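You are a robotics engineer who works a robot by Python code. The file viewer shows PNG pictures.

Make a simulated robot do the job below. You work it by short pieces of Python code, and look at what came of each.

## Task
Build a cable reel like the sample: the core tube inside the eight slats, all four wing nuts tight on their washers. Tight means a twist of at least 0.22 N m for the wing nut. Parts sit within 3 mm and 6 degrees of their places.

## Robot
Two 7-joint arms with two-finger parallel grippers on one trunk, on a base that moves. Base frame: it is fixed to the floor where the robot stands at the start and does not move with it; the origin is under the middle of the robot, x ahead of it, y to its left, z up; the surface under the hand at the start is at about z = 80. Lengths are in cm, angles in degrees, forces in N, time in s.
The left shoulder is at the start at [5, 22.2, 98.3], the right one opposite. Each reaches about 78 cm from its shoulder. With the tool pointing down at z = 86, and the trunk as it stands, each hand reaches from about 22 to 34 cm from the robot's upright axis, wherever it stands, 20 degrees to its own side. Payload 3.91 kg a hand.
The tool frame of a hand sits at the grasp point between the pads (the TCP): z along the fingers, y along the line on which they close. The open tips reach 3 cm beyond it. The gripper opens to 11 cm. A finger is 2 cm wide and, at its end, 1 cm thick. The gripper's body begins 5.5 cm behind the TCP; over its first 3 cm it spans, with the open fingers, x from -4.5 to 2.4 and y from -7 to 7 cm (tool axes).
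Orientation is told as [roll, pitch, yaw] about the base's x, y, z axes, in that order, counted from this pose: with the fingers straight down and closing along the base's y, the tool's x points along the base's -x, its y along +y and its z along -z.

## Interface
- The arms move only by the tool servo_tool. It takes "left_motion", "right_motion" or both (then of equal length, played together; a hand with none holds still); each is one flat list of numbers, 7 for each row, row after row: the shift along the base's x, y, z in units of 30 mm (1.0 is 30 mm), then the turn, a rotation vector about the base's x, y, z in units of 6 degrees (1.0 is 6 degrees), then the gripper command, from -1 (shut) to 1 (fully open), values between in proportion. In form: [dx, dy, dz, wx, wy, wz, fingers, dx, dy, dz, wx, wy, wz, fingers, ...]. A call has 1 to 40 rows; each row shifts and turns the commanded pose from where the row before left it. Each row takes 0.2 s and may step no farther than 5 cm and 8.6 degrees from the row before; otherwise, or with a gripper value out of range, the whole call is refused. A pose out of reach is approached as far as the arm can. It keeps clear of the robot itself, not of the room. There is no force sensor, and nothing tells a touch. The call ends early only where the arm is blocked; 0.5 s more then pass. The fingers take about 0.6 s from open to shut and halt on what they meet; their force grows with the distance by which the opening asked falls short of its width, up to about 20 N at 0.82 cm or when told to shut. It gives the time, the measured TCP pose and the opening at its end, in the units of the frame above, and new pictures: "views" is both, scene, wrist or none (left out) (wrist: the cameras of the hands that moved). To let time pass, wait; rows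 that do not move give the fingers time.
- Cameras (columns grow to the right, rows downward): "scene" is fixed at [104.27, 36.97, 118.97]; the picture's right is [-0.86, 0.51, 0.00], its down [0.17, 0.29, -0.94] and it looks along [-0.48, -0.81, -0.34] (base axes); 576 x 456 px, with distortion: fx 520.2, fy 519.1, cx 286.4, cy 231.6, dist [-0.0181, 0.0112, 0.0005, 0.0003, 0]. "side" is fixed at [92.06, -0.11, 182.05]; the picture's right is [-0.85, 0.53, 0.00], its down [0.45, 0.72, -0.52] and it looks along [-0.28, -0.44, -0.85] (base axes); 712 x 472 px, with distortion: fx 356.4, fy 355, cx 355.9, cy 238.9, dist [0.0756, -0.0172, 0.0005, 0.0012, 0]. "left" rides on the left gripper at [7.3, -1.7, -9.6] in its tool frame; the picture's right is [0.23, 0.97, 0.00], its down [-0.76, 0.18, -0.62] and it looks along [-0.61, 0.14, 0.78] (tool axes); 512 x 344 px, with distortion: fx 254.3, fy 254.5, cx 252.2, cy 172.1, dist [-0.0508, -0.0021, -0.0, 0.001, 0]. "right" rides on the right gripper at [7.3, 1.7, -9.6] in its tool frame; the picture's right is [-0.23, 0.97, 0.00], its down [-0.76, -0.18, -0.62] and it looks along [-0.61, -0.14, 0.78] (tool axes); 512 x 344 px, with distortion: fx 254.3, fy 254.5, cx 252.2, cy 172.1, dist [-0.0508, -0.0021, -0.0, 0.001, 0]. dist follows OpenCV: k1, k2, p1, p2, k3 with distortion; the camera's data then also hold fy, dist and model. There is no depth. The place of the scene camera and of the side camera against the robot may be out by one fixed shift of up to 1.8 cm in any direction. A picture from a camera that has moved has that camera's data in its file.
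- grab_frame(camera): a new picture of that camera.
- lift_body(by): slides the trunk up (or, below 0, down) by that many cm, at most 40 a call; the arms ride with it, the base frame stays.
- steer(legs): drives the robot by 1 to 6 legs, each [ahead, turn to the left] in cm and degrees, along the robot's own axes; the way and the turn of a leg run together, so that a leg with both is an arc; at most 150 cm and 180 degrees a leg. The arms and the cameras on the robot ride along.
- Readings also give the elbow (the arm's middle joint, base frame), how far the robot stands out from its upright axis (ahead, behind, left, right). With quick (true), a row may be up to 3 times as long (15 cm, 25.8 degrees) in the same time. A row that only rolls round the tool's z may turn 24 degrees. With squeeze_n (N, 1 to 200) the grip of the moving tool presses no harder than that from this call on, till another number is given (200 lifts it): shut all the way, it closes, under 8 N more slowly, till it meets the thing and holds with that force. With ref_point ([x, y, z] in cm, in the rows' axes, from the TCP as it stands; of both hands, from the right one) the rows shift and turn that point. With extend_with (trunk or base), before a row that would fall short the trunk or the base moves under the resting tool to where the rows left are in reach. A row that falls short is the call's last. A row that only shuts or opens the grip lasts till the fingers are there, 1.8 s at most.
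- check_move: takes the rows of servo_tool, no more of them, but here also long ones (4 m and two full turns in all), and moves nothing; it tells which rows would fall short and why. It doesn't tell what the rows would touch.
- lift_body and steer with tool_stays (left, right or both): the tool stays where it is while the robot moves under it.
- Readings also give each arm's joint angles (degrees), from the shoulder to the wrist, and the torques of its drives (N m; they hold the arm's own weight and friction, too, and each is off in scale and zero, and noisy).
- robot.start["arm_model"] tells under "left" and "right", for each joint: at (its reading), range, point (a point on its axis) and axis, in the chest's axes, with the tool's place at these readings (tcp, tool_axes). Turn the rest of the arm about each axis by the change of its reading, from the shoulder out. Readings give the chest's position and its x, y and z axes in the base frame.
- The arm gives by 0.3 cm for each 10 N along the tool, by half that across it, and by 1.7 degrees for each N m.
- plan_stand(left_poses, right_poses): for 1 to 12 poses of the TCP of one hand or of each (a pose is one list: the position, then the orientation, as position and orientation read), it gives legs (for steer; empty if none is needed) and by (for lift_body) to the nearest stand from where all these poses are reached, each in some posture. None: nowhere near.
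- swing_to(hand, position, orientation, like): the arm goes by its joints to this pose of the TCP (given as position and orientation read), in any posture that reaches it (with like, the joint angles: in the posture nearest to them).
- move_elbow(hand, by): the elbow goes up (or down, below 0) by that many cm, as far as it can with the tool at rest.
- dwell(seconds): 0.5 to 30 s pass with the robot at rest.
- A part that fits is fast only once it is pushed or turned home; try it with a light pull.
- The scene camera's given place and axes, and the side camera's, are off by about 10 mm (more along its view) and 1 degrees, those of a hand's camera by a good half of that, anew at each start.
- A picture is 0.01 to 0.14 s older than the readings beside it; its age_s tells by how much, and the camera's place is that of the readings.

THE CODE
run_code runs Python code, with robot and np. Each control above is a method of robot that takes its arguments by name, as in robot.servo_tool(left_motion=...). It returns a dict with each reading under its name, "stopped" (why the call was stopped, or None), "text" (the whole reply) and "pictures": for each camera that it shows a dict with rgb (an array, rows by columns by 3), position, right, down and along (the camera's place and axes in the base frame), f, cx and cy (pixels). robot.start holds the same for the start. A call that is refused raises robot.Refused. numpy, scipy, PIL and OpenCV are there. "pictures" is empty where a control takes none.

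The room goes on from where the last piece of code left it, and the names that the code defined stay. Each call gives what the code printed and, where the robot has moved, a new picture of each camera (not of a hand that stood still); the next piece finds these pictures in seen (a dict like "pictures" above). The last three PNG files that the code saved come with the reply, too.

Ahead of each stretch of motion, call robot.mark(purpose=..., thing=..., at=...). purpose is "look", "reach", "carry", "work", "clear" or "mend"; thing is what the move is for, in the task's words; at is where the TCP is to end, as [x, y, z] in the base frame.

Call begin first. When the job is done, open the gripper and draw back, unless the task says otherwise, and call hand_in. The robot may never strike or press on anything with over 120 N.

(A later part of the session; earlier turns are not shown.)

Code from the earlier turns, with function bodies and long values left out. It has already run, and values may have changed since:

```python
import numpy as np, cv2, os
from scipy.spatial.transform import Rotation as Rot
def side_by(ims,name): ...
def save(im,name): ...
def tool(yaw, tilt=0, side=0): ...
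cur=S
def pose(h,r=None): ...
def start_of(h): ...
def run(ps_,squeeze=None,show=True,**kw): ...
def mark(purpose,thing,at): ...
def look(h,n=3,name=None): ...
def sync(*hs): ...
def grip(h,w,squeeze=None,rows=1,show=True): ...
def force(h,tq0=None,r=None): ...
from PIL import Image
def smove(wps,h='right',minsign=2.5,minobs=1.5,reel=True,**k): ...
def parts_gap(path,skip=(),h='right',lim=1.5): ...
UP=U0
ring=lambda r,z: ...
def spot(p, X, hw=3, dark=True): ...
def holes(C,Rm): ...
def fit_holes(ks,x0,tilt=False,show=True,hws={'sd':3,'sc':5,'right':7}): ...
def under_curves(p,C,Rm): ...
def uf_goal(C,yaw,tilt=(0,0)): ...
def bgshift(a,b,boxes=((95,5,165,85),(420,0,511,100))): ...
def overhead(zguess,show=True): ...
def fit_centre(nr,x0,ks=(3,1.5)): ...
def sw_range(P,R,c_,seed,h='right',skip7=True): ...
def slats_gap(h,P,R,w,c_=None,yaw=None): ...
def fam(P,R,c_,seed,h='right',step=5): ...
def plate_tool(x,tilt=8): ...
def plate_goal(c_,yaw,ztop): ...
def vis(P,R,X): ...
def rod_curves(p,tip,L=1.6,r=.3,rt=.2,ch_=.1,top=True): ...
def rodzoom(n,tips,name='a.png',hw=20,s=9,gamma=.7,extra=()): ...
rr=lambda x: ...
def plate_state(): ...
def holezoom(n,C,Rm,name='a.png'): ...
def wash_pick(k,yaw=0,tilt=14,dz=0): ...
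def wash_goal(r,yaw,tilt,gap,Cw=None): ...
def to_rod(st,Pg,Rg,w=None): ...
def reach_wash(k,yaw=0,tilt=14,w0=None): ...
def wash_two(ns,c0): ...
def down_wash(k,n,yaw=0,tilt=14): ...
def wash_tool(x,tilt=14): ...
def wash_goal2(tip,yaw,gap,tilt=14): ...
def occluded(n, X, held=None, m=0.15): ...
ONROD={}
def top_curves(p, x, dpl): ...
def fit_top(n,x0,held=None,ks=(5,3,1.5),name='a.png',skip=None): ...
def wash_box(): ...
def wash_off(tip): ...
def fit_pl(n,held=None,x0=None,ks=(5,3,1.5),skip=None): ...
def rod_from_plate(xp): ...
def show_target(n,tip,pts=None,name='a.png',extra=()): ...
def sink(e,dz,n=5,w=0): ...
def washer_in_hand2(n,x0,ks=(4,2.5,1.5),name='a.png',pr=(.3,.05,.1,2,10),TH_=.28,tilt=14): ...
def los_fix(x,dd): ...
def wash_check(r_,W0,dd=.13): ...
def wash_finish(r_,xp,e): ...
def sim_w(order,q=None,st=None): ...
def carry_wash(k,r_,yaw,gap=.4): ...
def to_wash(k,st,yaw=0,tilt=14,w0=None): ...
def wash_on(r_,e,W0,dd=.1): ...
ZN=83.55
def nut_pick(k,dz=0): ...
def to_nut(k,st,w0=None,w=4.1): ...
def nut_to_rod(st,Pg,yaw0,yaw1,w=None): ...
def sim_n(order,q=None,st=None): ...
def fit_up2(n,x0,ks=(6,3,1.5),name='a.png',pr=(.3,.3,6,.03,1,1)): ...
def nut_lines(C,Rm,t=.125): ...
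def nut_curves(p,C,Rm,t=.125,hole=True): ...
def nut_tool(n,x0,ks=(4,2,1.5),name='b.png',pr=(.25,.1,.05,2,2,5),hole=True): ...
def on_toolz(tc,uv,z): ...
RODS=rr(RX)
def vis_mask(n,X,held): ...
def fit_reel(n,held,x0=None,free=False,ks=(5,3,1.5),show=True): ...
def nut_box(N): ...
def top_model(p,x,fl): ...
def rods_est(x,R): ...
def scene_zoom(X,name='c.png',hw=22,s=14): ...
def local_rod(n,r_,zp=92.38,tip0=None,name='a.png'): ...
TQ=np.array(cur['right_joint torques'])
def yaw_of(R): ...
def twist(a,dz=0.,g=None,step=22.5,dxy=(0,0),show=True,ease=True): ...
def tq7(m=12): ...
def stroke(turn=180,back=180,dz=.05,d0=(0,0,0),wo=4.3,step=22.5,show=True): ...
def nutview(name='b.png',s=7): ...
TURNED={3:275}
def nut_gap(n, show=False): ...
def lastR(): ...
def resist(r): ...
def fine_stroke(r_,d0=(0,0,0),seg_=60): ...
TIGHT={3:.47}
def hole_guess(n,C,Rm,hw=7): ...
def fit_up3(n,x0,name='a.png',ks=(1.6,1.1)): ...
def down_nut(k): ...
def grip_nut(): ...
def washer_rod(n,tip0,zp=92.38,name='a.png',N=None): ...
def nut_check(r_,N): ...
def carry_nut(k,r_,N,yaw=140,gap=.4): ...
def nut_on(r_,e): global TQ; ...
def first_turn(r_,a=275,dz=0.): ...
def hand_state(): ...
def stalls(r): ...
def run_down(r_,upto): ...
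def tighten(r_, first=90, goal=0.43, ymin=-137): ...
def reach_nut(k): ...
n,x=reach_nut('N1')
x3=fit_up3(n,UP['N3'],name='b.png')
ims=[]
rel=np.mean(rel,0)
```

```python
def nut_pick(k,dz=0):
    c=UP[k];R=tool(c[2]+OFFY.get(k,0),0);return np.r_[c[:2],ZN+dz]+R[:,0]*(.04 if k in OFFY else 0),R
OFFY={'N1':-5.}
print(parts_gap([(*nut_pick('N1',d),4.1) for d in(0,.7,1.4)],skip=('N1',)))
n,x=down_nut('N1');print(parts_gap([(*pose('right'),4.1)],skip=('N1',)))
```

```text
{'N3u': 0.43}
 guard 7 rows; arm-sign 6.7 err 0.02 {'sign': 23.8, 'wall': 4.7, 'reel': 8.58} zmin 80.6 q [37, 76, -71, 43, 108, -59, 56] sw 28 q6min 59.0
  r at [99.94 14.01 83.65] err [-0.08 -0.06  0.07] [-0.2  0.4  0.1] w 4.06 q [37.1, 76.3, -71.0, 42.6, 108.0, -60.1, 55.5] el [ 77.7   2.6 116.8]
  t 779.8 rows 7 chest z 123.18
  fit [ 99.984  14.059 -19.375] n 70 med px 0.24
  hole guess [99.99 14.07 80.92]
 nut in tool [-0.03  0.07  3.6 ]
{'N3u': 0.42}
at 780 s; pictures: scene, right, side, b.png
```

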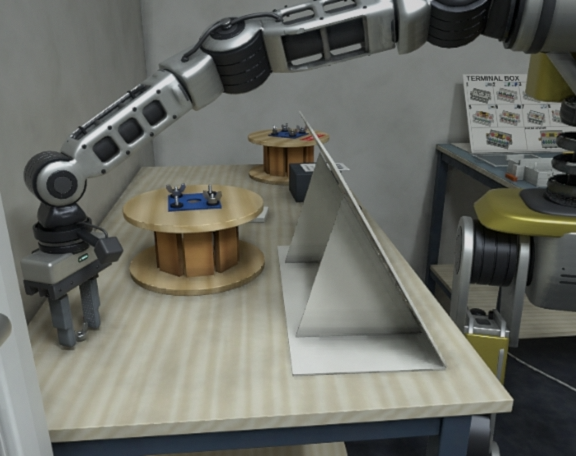

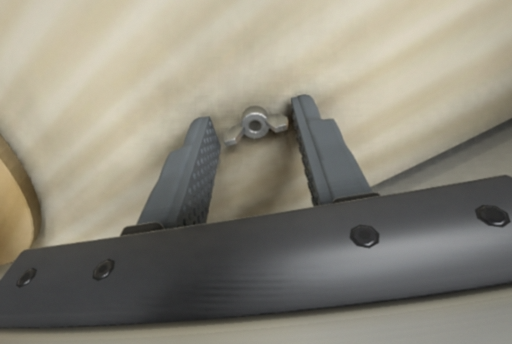

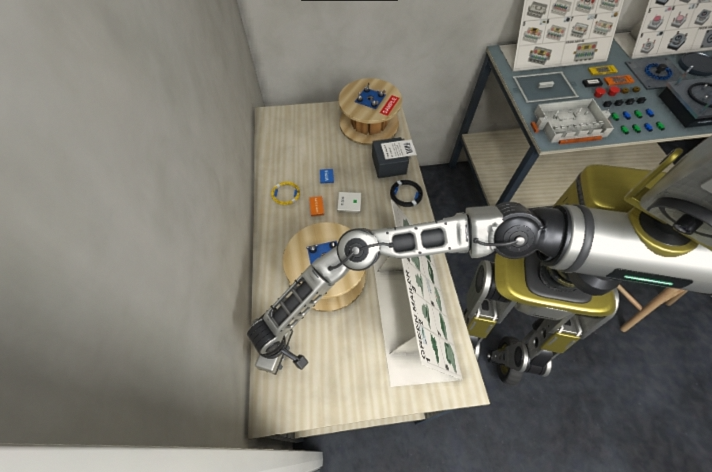

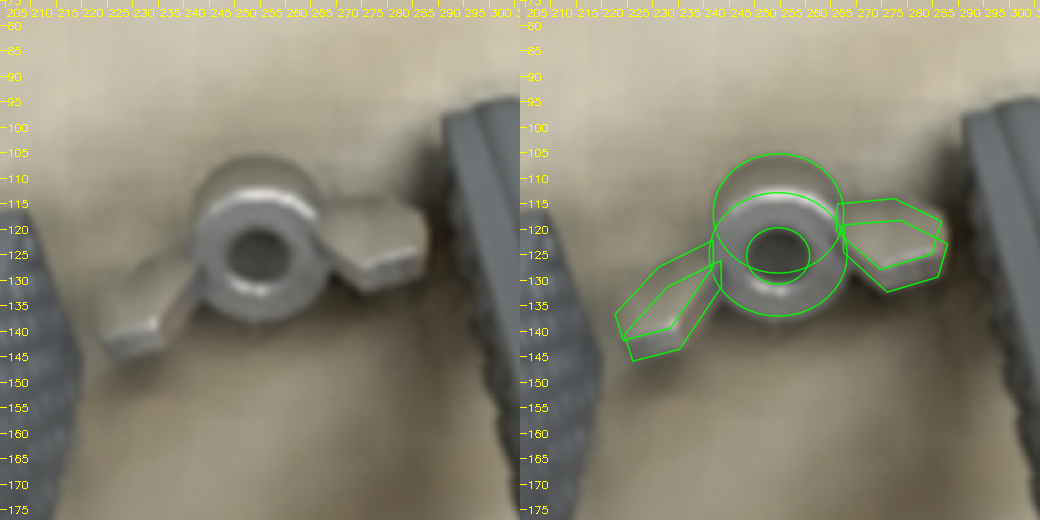

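```python
def nut_to_rod(st,Pg,yaw0,yaw1,w=None):
    P0,R0=st;yaw0=yaw_of(R0);f=lambda a:P0[:2]+(Pg[:2]-P0[:2])*a;y=lambda a:tool(yaw0+(yaw1-yaw0)*a,0)
    return [(P0+[0,0,3.6],R0,w,.5),(P0+[-.3,-.3,8.5],y(.07),w),(np.r_[f(.25),97.5],y(.3),w),(np.r_[f(.6),Pg[2]+1.8],y(.62),w),(np.r_[f(.92),Pg[2]+1.5],y(.92),w),(Pg+[0,0,.6],y(1),w,.5),(Pg,y(1),w,.2)]
def carry_nut(k,r_,N,yaw=140,gap=.35):
    R1=tool(yaw,0);Pg=RODS[r_]+[-.14,.06,gap]-R1@N[:3];mark('carry','wing nut',Pg-[0,0,gap+1.1]);y0=UP.pop(k)[2]
    smove(nut_to_rod(start_of('right'),Pg,y0,yaw),minobs=.35,v=3.2,w=8.3)
    return nut_check(r_,N)
N=grip_nut();N[0]-=.02;nutview('b.png');e1,e2=carry_nut('N1',0,N)
```

```text
grip right 3.28 t 780.4 err [-0.01 -0.05  0.02]
  nut in tool [ 0.007 -0.003  3.556]
 guard 27 rows; arm-sign 6.9 err 0.02 {'sign': 15.6, 'wall': 4.7, 'reel': 0.51} zmin 81.0 q [61, 132, -99, 97, 108, -58, -109] sw 35 q6min 58.0
  r at [88.17 -6.11 98.11] err [ 0.04 -0.05 -0.  ] [-0.2 -0.2  0.2] w 3.28 q [62.3, 132.2, -99.3, 97.5, 106.4, -58.6, -108.8] el [ 65.8 -17.1 131.5]
  t 786.1 rows 27 chest z 123.23
  R323 plate [85.61 -9.29 92.35  6.83] nut-tip by plate [ 0.06 -0.17  0.38] by washer [ 0.1  -0.12  0.38]
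at 786 s; pictures: scene, right, side, b.png, a.png
```

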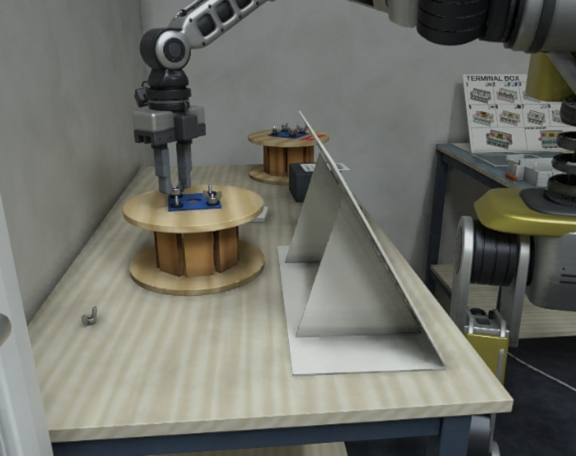

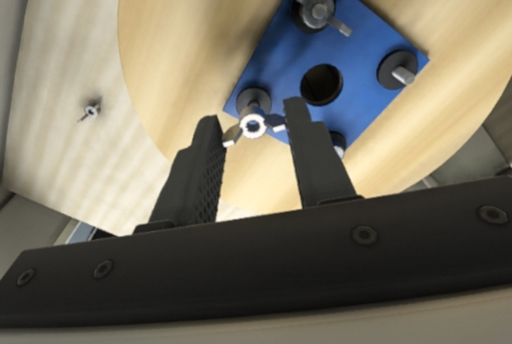

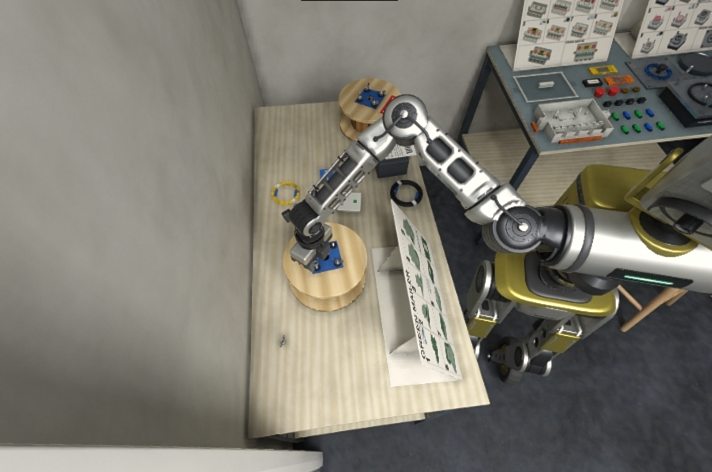

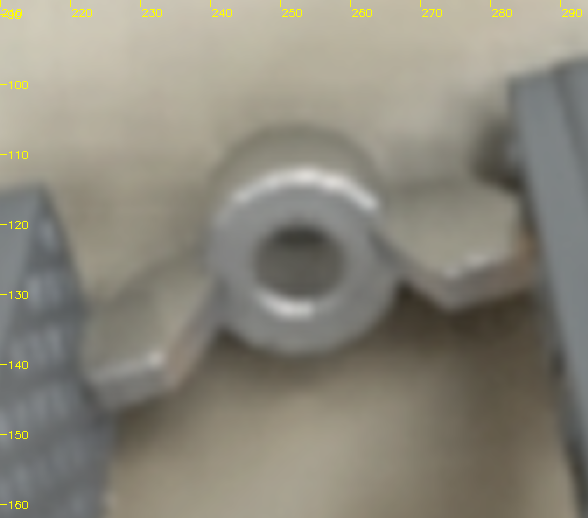

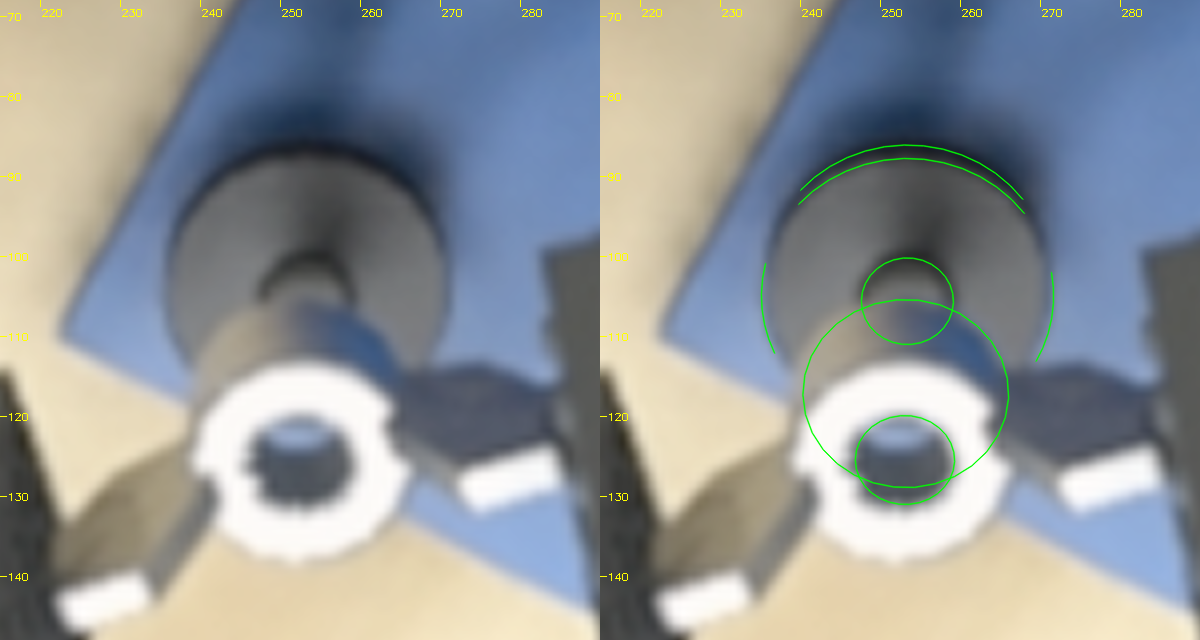

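```python
BIAS=np.array([.03,-.025,0])
def nut_on(r_,e):
    sink(e*.8,e[2]-.14,n=2);e1,e2=nut_check(r_,N);e=(e1+e2)/2-BIAS
    if np.linalg.norm(e[:2])>.13: print('not lined up');return e
    global TQ;TQ=np.array(cur['right_joint torques'])
    sink(e*.7,e[2]+.3,n=3);F=force('right',TQ)[0];P,R=pose('right');print(' nut bottom',(P+R@N[:3])[2].round(2));nutview();return e
e=nut_on(0,(e1+e2)/2-BIAS)
```

```text
r at [88.04 -6.02 97.88] err [-0.05 -0.05  0.02] [-0.2 -0.1  0. ] w 3.28 q [62.3, 132.0, -99.7, 97.7, 106.3, -58.2, -108.4] el [ 65.9 -17.3 131.6]
  t 786.9 rows 2 chest z 123.23
 F [ 0.1  0.9 -1.7]
  R324 plate [85.5  -9.28 92.29  6.97] nut-tip by plate [ 0.03 -0.09  0.22] by washer [ 0.01 -0.08  0.22]
  r at [88.06 -6.05 97.38] err [-0.04 -0.12  0.03] [-0.2 -0.2  0. ] w 3.28 q [62.6, 131.6, -100.6, 97.5, 106.0, -57.4, -108.3] el [ 66.1 -17.3 131.3]
  t 787.8 rows 3 chest z 123.23
 F [-1.  -0.6  2.9]
 nut bottom 93.82
at 788 s; pictures: scene, right, side, a.png, b.png
```

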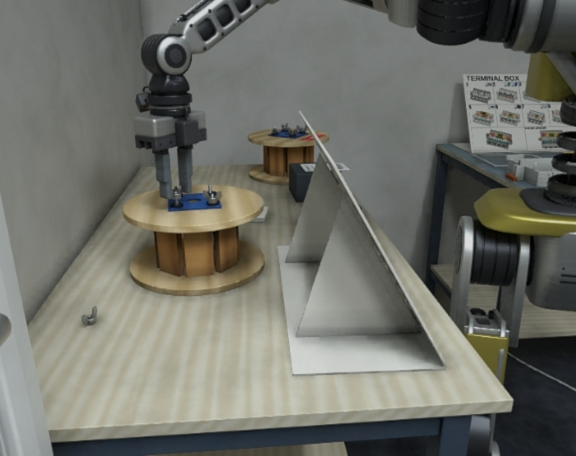

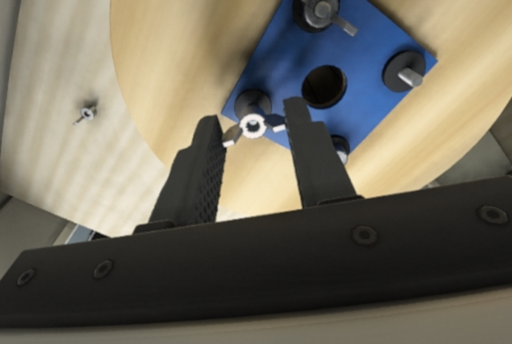

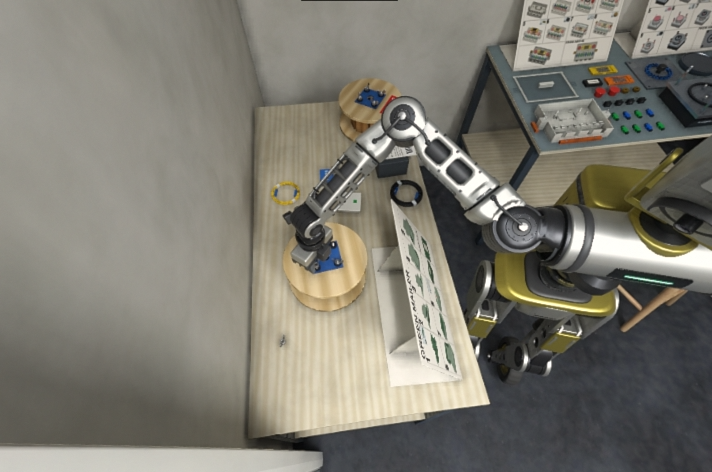

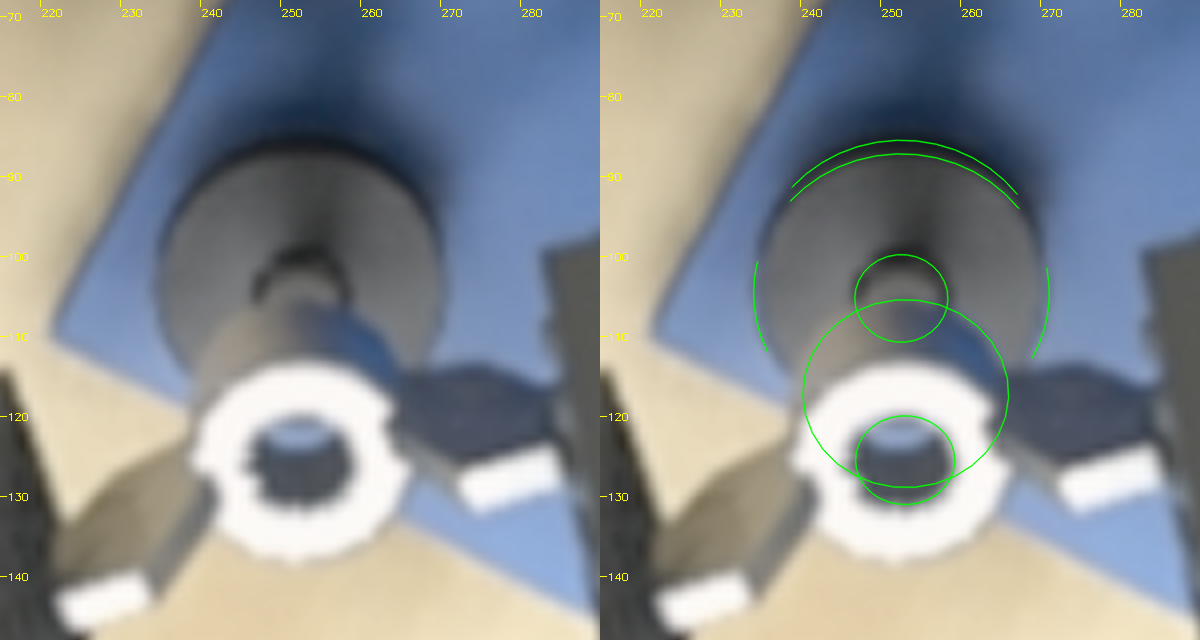

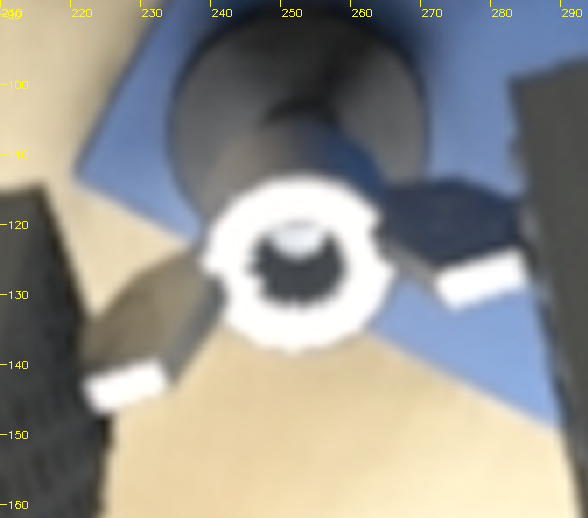

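```python
def to_thread():
    P,R=pose('right');dz=(P+R@N[:3])[2]-93.15+.2;Pc,Rc=start_of('right');run({'right':[(Pc-[0,0,dz*k/4],Rc,0) for k in range(1,5)]})
    F=force('right',TQ)[0];P,R=pose('right');zb=(P+R@N[:3])[2];print(' F',F,'nut bottom',zb.round(2));return F[2],zb,nutview(None)
Fz,zb,im=to_thread();save(im,'a.png')
assert Fz>3 and 92.95<zb<93.3
rose,up=first_turn(0,dz=.03)
```

```text
r at [88.1  -6.06 96.7 ] err [-0.01 -0.13  0.22] [-0.3 -0.2 -0. ] w 3.28 q [62.9, 130.8, -101.8, 97.0, 105.8, -56.5, -108.2] el [ 66.2 -17.  131. ]
  t 788.8 rows 4 chest z 123.29
 F [-1.  -1.   8.5] nut bottom 93.14
 guard 15 rows; arm-sign 14.4 err 0.02 {'sign': 10.5, 'wall': 11.6} zmin 93.5 q [9, 127, -90, 97, 163, -31, 132] sw 81 q6min 31.0
 yaw -135.2 P [88.12 -6.11 96.63] err [ 0.02 -0.18  0.18] rot err [-0.1  0.   0.2] w 3.28 tq [-1.89, 10.91, 2.12, -0.98, 0.48, 0.22, 0.1] q [23, 127, -94, 97, 144, -35, 146] t 791.9
  r at [88.08 -5.98 96.7 ] err [-0.03 -0.05 -0.15] [ 0.  -0.1 -0.2] w 3.26 q [22.6, 127.3, -93.6, 97.0, 143.9, -34.9, 145.9] el [ 70.3  -8.2 138.6]
  t 792.5 rows 2 chest z 123.25
 F [  2.6  -0.4 -12.1]
 asked 0.4 rose 0.07
at 793 s; pictures: scene, right, side, a.png, b.png
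```

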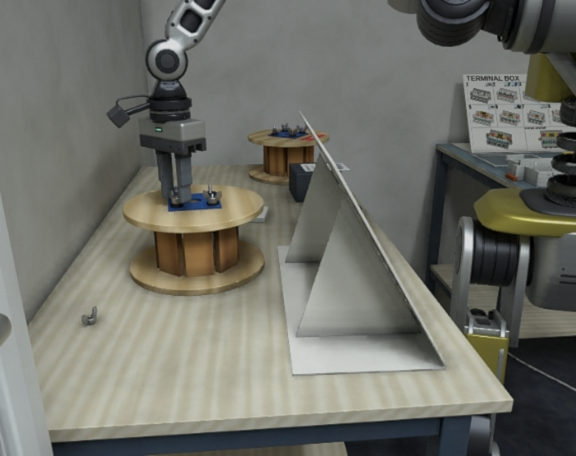

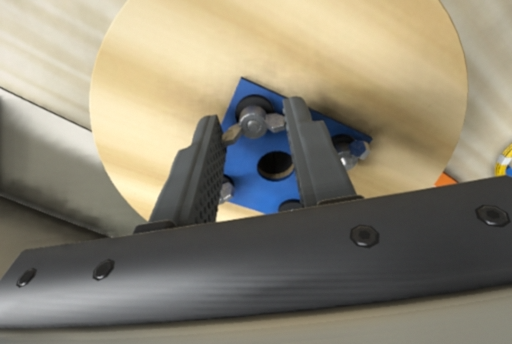

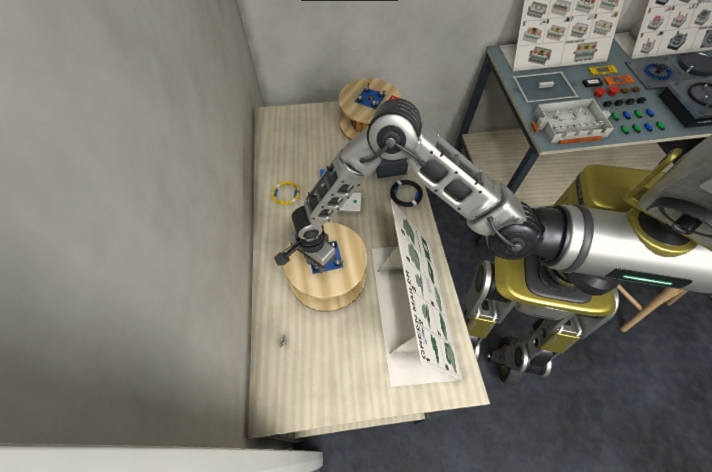

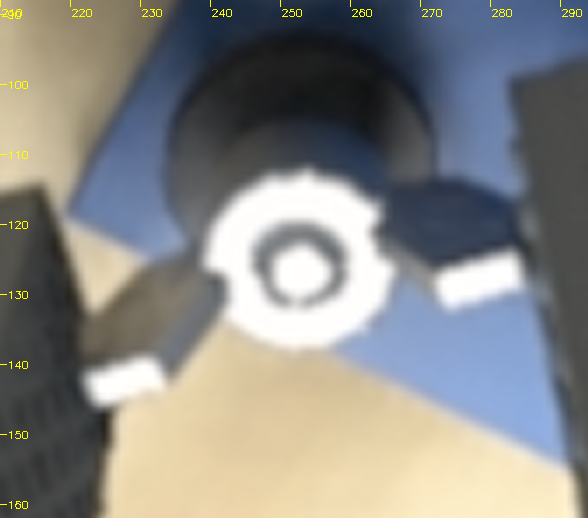

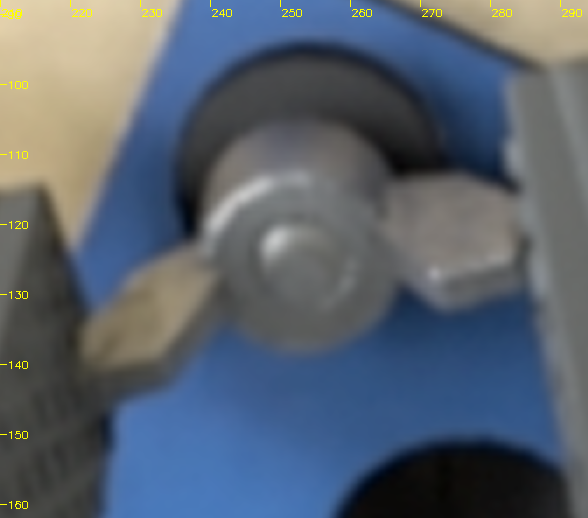

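```python
r=stroke(turn=252,back=252,dz=.06,d0=(0.0,-.05,-.38));TURNED[0]+=252;h_,im=hand_state();save(im,'a.png')
assert 1.25<r['right_width']<1.42 and not stalls(r)
early=run_down(0,1260)
```

```text
yaw -135.2 P [88.08 -5.97 96.43] err [-0.03  0.01  0.03] rot err [0.  0.5 0.2] w 1.34 tq7 0.08 q [24, 127, -94, 97, 143, -35, 146] t 799.2
   fingertips over washer 0.82 reel [85.62 -9.28 92.38  7.06]
 yaw -135.1 P [88.1  -5.95 96.3 ] err [-0.    0.03 -0.05] rot err [0.  0.2 0.1] w 1.34 tq7 0.05 q [25, 127, -94, 97, 142, -35, 147] t 804.3
   fingertips over washer 0.7 reel [85.62 -9.28 92.38  7.31]
 yaw -135.2 P [88.16 -5.99 96.25] err [ 0.05 -0.01 -0.05] rot err [0.1 0.2 0.2] w 1.34 tq7 0.07 q [26, 127, -95, 97, 141, -36, 148] t 809.2
   fingertips over washer 0.65 reel [85.66 -9.3  92.37  6.94]
 yaw -135.2 P [88.16 -6.06 96.18] err [ 0.06 -0.08 -0.08] rot err [0.1 0.5 0.2] w 1.34 tq7 0.1 q [26, 127, -95, 97, 141, -36, 148] t 814.1
   fingertips over washer 0.58 reel [85.7  -9.34 92.37  6.8 ]
 yaw -134.8 P [88.13 -6.05 96.15] err [ 0.03 -0.07 -0.06] rot err [-0.   0.3 -0.2] w 1.34 tq7 0.03 q [26, 127, -95, 97, 140, -36, 148] t 819.1
   fingertips over washer 0.54 reel [85.67 -9.34 92.38  6.84]
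at 819 s; pictures: scene, right, side, a.png, b.png
```

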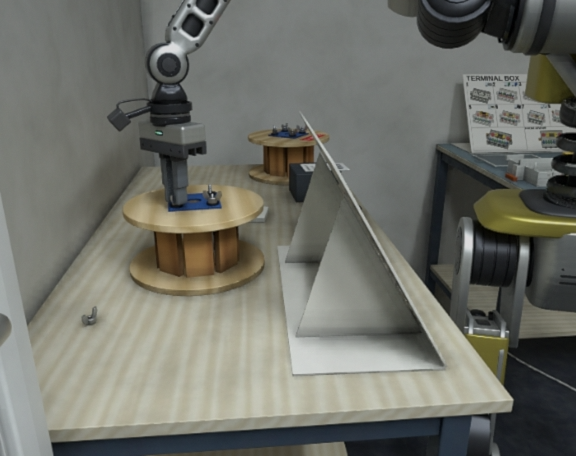

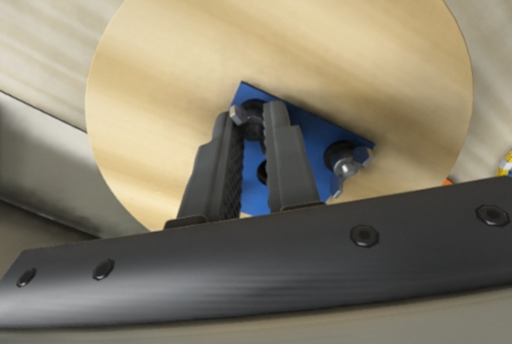

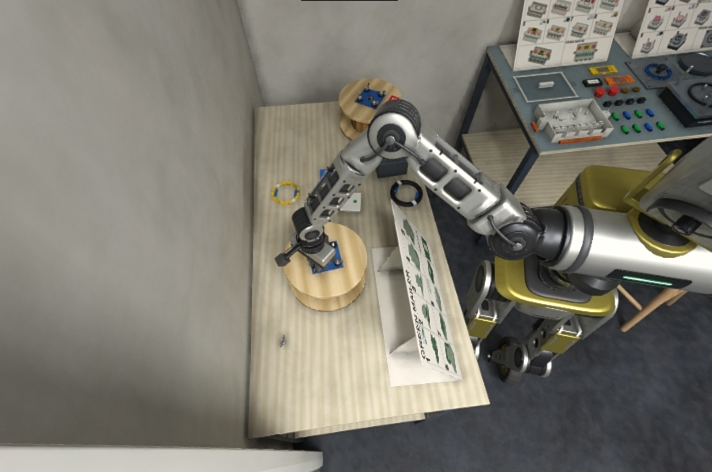

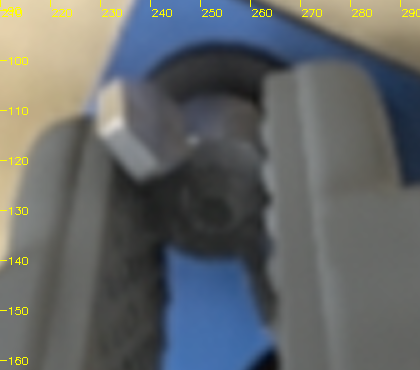

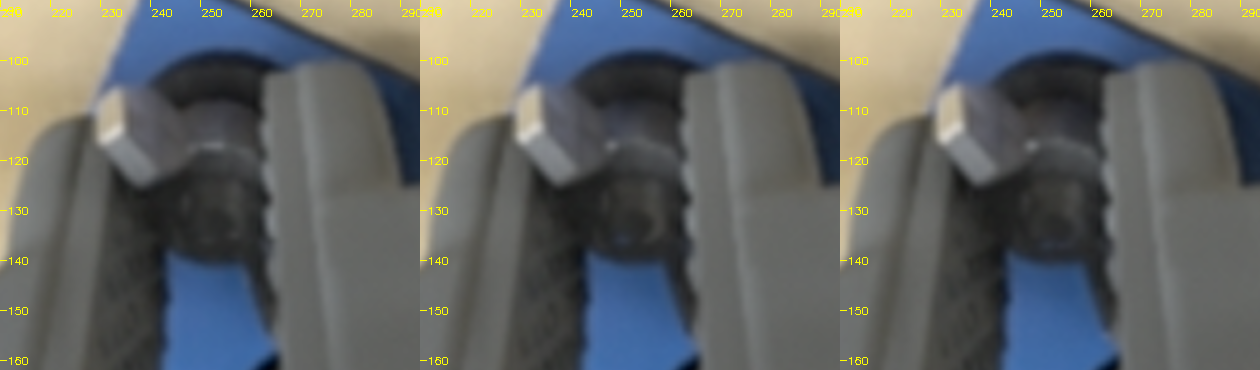

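```python
r=tighten(0,first=140)
```

```text
yaw -95.0 P [88.07 -6.04 96.08] err [-0.03 -0.06 -0.11] rot err [ 0.1  0.2 -0. ] w 1.34 tq7 -0.04 q [38, 127, -98, 96, 128, -41, 116] t 824.4
 yaw -136.9 P [88.09 -5.98 96.05] err [-0.02  0.   -0.12] rot err [ 0.4  0.3 -0.1] w 1.34 tq [-2.69, 13.74, 2.47, -3.05, 0.02, 0.61, 0.09] q [28, 126, -96, 96, 138, -36, 151] t 825.2
 yaw 8.2 P [88.12 -5.93 96.14] err [ 0.02  0.05 -0.02] rot err [ 0.1  0.3 -0.2] w 1.34 tq7 0.02 q [56, 129, -101, 96, 111, -52, 22] t 829.6
 yaw -36.1 P [88.13 -6.02 96.16] err [ 0.03 -0.04  0.01] rot err [-0.1  0.  -0.9] w 1.36 tq [-4.1, 9.12, 1.53, -0.98, 0.51, -0.14, 0.57] q [49, 128, -100, 96, 117, -47, 63] t 830.6
   fingertips over washer 0.56 reel [85.68 -9.37 92.37  6.88]
turned 1509.0 torque 0.57
at 831 s; pictures: scene, right, side, c.png
```

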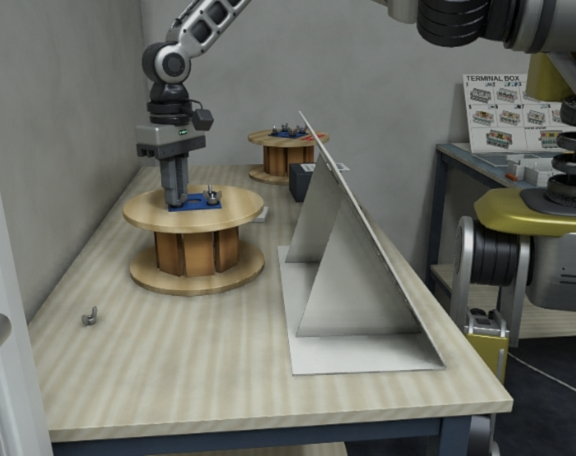

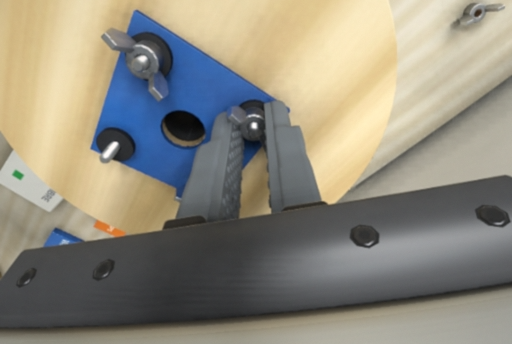

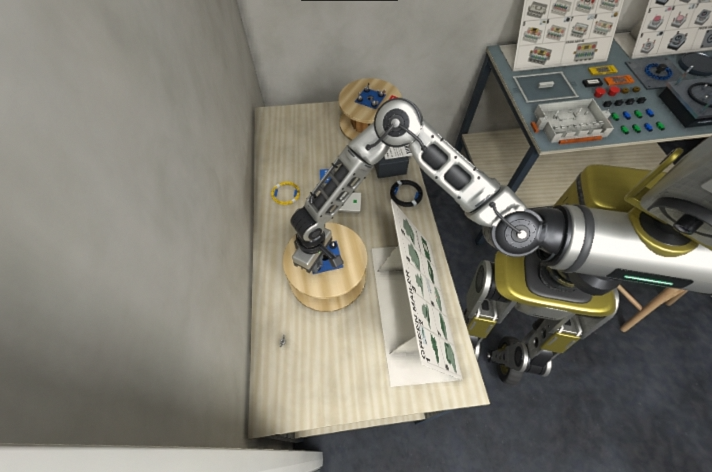

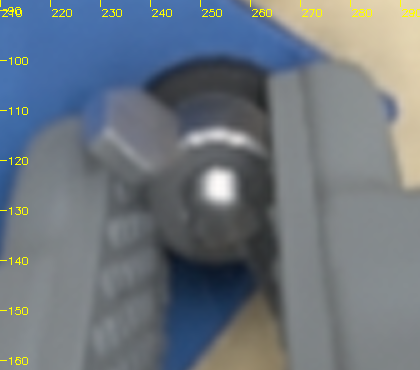

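```python
TIGHT[0]=.57;ONROD[0]='nut';OFFY={}
mark('clear','wing nut',pose('right')[0]+[0,0,3]);grip('right',4.1);sync('right');im=nutview('c.png')
sim_n([('N3',2,140)])
n,x=reach_nut('N3')
assert np.linalg.norm(x[:2]-UP['N3'][:2])<.4 and abs(x[2]-UP['N3'][2])<5
UP['N3']=x.copy();n,x=down_nut('N3')
```

```text
grip right 4.09 t 831.1 err [-0.06 -0.2  -0.16]
N3 12 arm-sign 9.2 err 0.02 {'sign': 12.8, 'wall': 4.9} reel 0.0 zmin 82.8 q [40, 86, -83, 51, 117, -56, 51] sw 38 maxstep 7.0
down 3 arm-sign 8.1 err 0.01 {'sign': 24.1, 'wall': 4.9} reel 4.82 zmin 80.5 q [39, 82, -84, 47, 120, -54, 49] sw 40 maxstep 2.0
   gaps {}
rod2 27 arm-sign 8.3 err 0.02 {'sign': 10.7, 'wall': 4.9} reel 0.5 zmin 81.0 q [68, 145, -106, 103, 104, -59, -117] sw 33 maxstep 9.0
turn 35 arm-sign 11.3 err 0.02 {'sign': 5.5, 'wall': 18.3} reel 0.0 zmin 93.2 q [23, 132, -108, 102, 161, -27, 107] sw 81 maxstep 8.0
 guard 12 rows; arm-sign 9.2 err 0.02 {'sign': 12.8, 'wall': 4.9} zmin 82.8 q [40, 86, -83, 51, 117, -56, 51] sw 38 q6min 48.0
  r at [99.78  9.82 85.77] err [-0.02  0.11  0.02] [-0.2  0.4  0.1] w 4.09 q [39.2, 85.0, -80.9, 50.3, 116.5, -56.9, 50.7] el [ 77.7  -0.5 119.9]
  t 833.9 rows 12 chest z 123.23
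  fit [ 99.713   9.725 -21.946] n 75 med px 0.26
  hole guess [99.74  9.73 80.92]
R335 [ 99.71   9.72 -21.95] was [ 99.8    9.71 -21.77]
 guard 5 rows; arm-sign 8.2 err 0.02 {'sign': 24.0, 'wall': 4.9, 'reel': 4.7} zmin 80.5 q [37, 82, -82, 48, 119, -53, 49] sw 40 q6min 53.0
  r at [99.79  9.91 83.56] err [0.06 0.24 0.02] [0.2 0.2 0.2] w 4.09 q [36.9, 82.0, -81.3, 47.0, 119.0, -54.1, 48.8] el [ 77.5   0.4 118.6]
  t 835.2 rows 5 chest z 123.23
  fit [ 99.76    9.792 -21.222] n 71 med px 0.39
  hole guess [99.79  9.81 80.92]
 nut in tool [-0.02 -0.15  3.5 ]
at 835 s; pictures: scene, right, side, c.png, a.png, b.png
```

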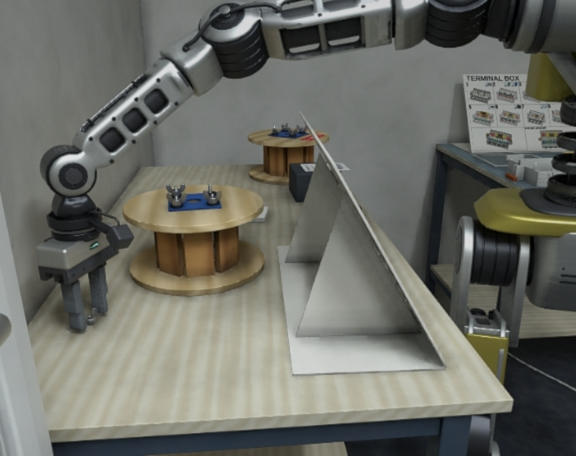

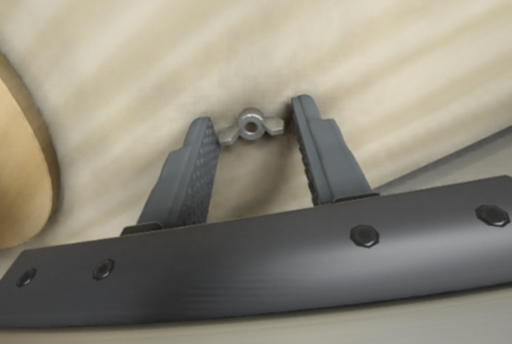

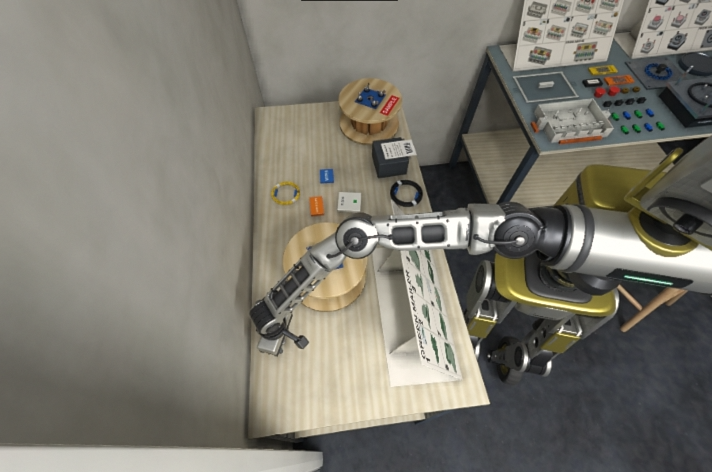

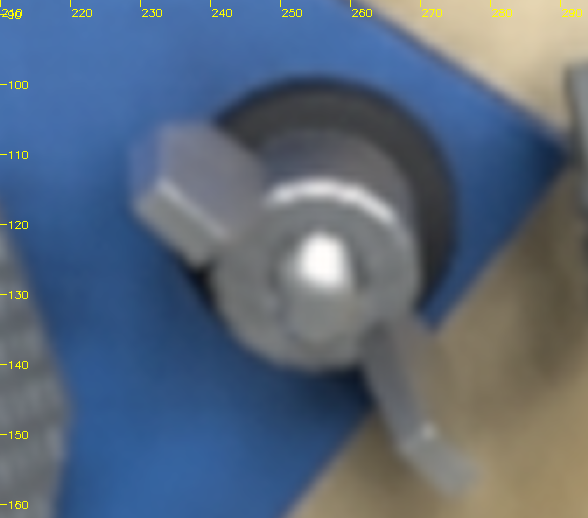

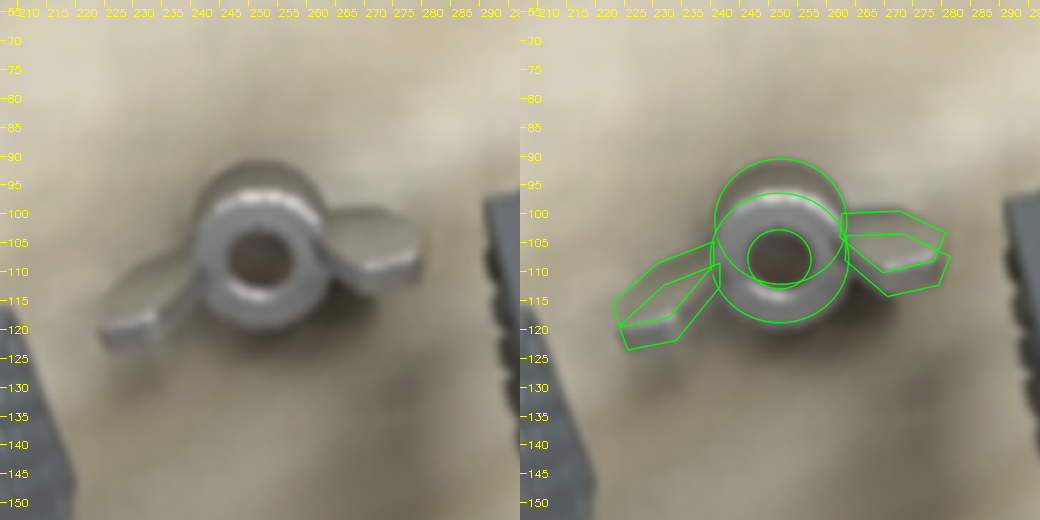

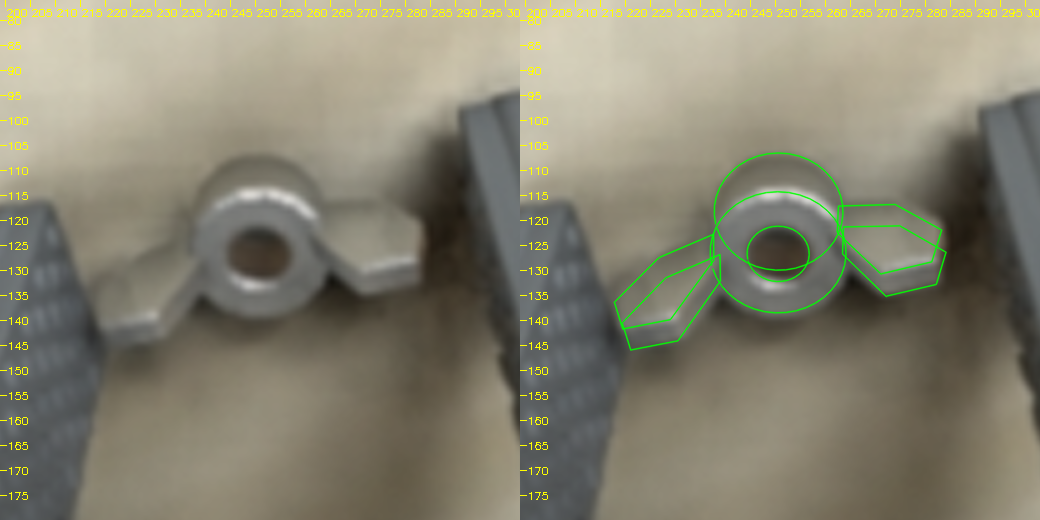

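```python
Pc,Rc=start_of('right');run({'right':[(Pc+Rc[:,1]*-.13,Rc,3.75)]})
N=grip_nut();N[0]-=.02;nutview('b.png');e1,e2=carry_nut('N3',2,N)
```

```text
r at [99.77  9.8  83.58] err [0.1  0.25 0.04] [0.1 0.2 0.3] w 3.78 q [36.8, 82.1, -81.4, 47.1, 119.1, -54.0, 48.7] el [ 77.2   0.3 118.5]
  t 835.8 rows 1 chest z 123.23
  grip right 3.24 t 836.4 err [ 0.06  0.15 -0.01]
  nut in tool [-0.004  0.012  3.479]
 guard 27 rows; arm-sign 8.5 err 0.02 {'sign': 10.6, 'wall': 5.1, 'reel': 0.43} zmin 80.9 q [67, 145, -106, 103, 104, -58, -117] sw 34 q6min 54.0
  r at [ 82.97 -12.41  98.05] err [0.01 0.26 0.02] [ 0.1 -0.   0.1] w 3.24 q [67.7, 145.3, -105.9, 103.7, 103.2, -58.5, -115.9] el [ 59.4 -20.8 131.4]
  t 842.1 rows 27 chest z 123.28
  R339 plate [85.53 -9.17 92.37  7.16] nut-tip by plate [0.04 0.07 0.38] by washer [0.09 0.02 0.38]
at 842 s; pictures: scene, right, side, b.png, a.png
```

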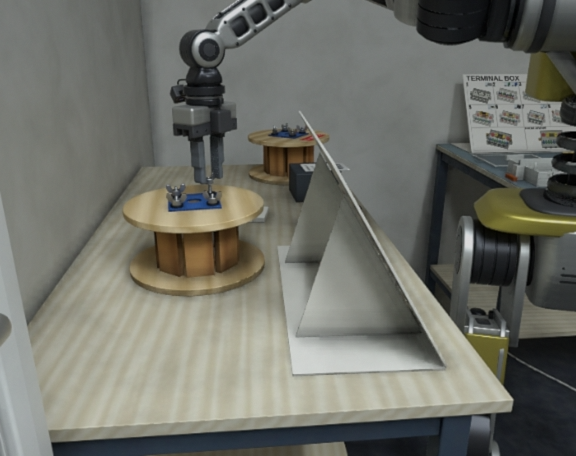

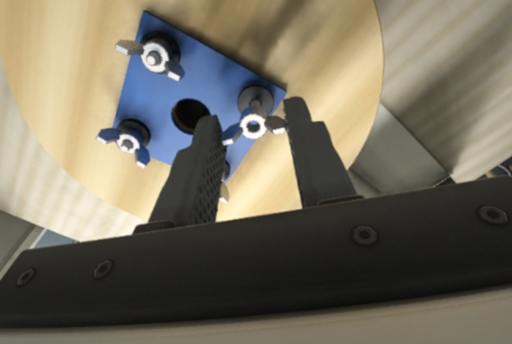

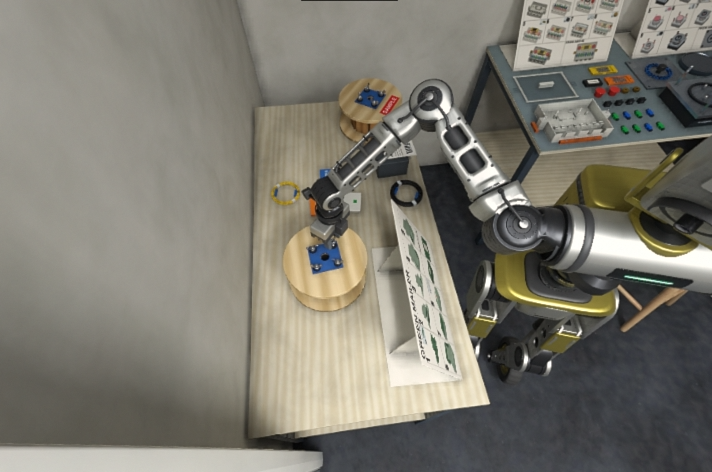

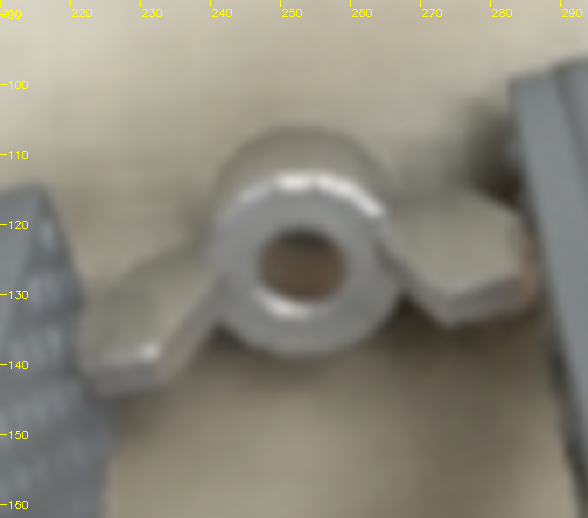

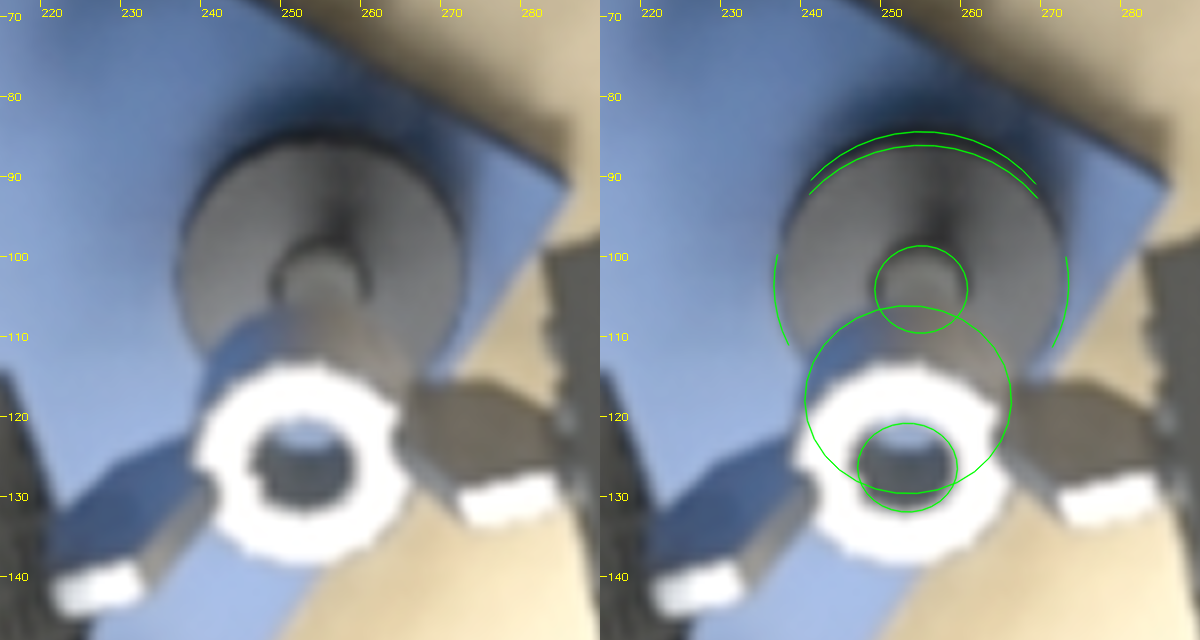

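```python
e=nut_on(2,(e1+e2)/2-BIAS)
```

```text
r at [ 82.96 -12.51  97.81] err [0.03 0.22 0.03] [ 0.1  0.  -0. ] w 3.24 q [67.9, 145.2, -106.3, 103.5, 103.1, -58.3, -115.9] el [ 59.6 -20.7 131.6]
  t 842.7 rows 2 chest z 123.28
 F [-1.   0.   1.5]
  R340 plate [85.52 -9.19 92.32  7.13] nut-tip by plate [ 0.04 -0.01  0.19] by washer [ 0.09 -0.07  0.19]
  r at [ 82.98 -12.54  97.37] err [0.08 0.18 0.07] [-0.  0. -0.] w 3.24 q [66.5, 144.5, -107.0, 103.3, 104.1, -56.6, -116.2] el [ 60.  -20.5 132. ]
  t 843.8 rows 3 chest z 123.2
 F [ 2.4  0.4 -4.2]
 nut bottom 93.89
at 844 s; pictures: scene, right, side, a.png, b.png
```

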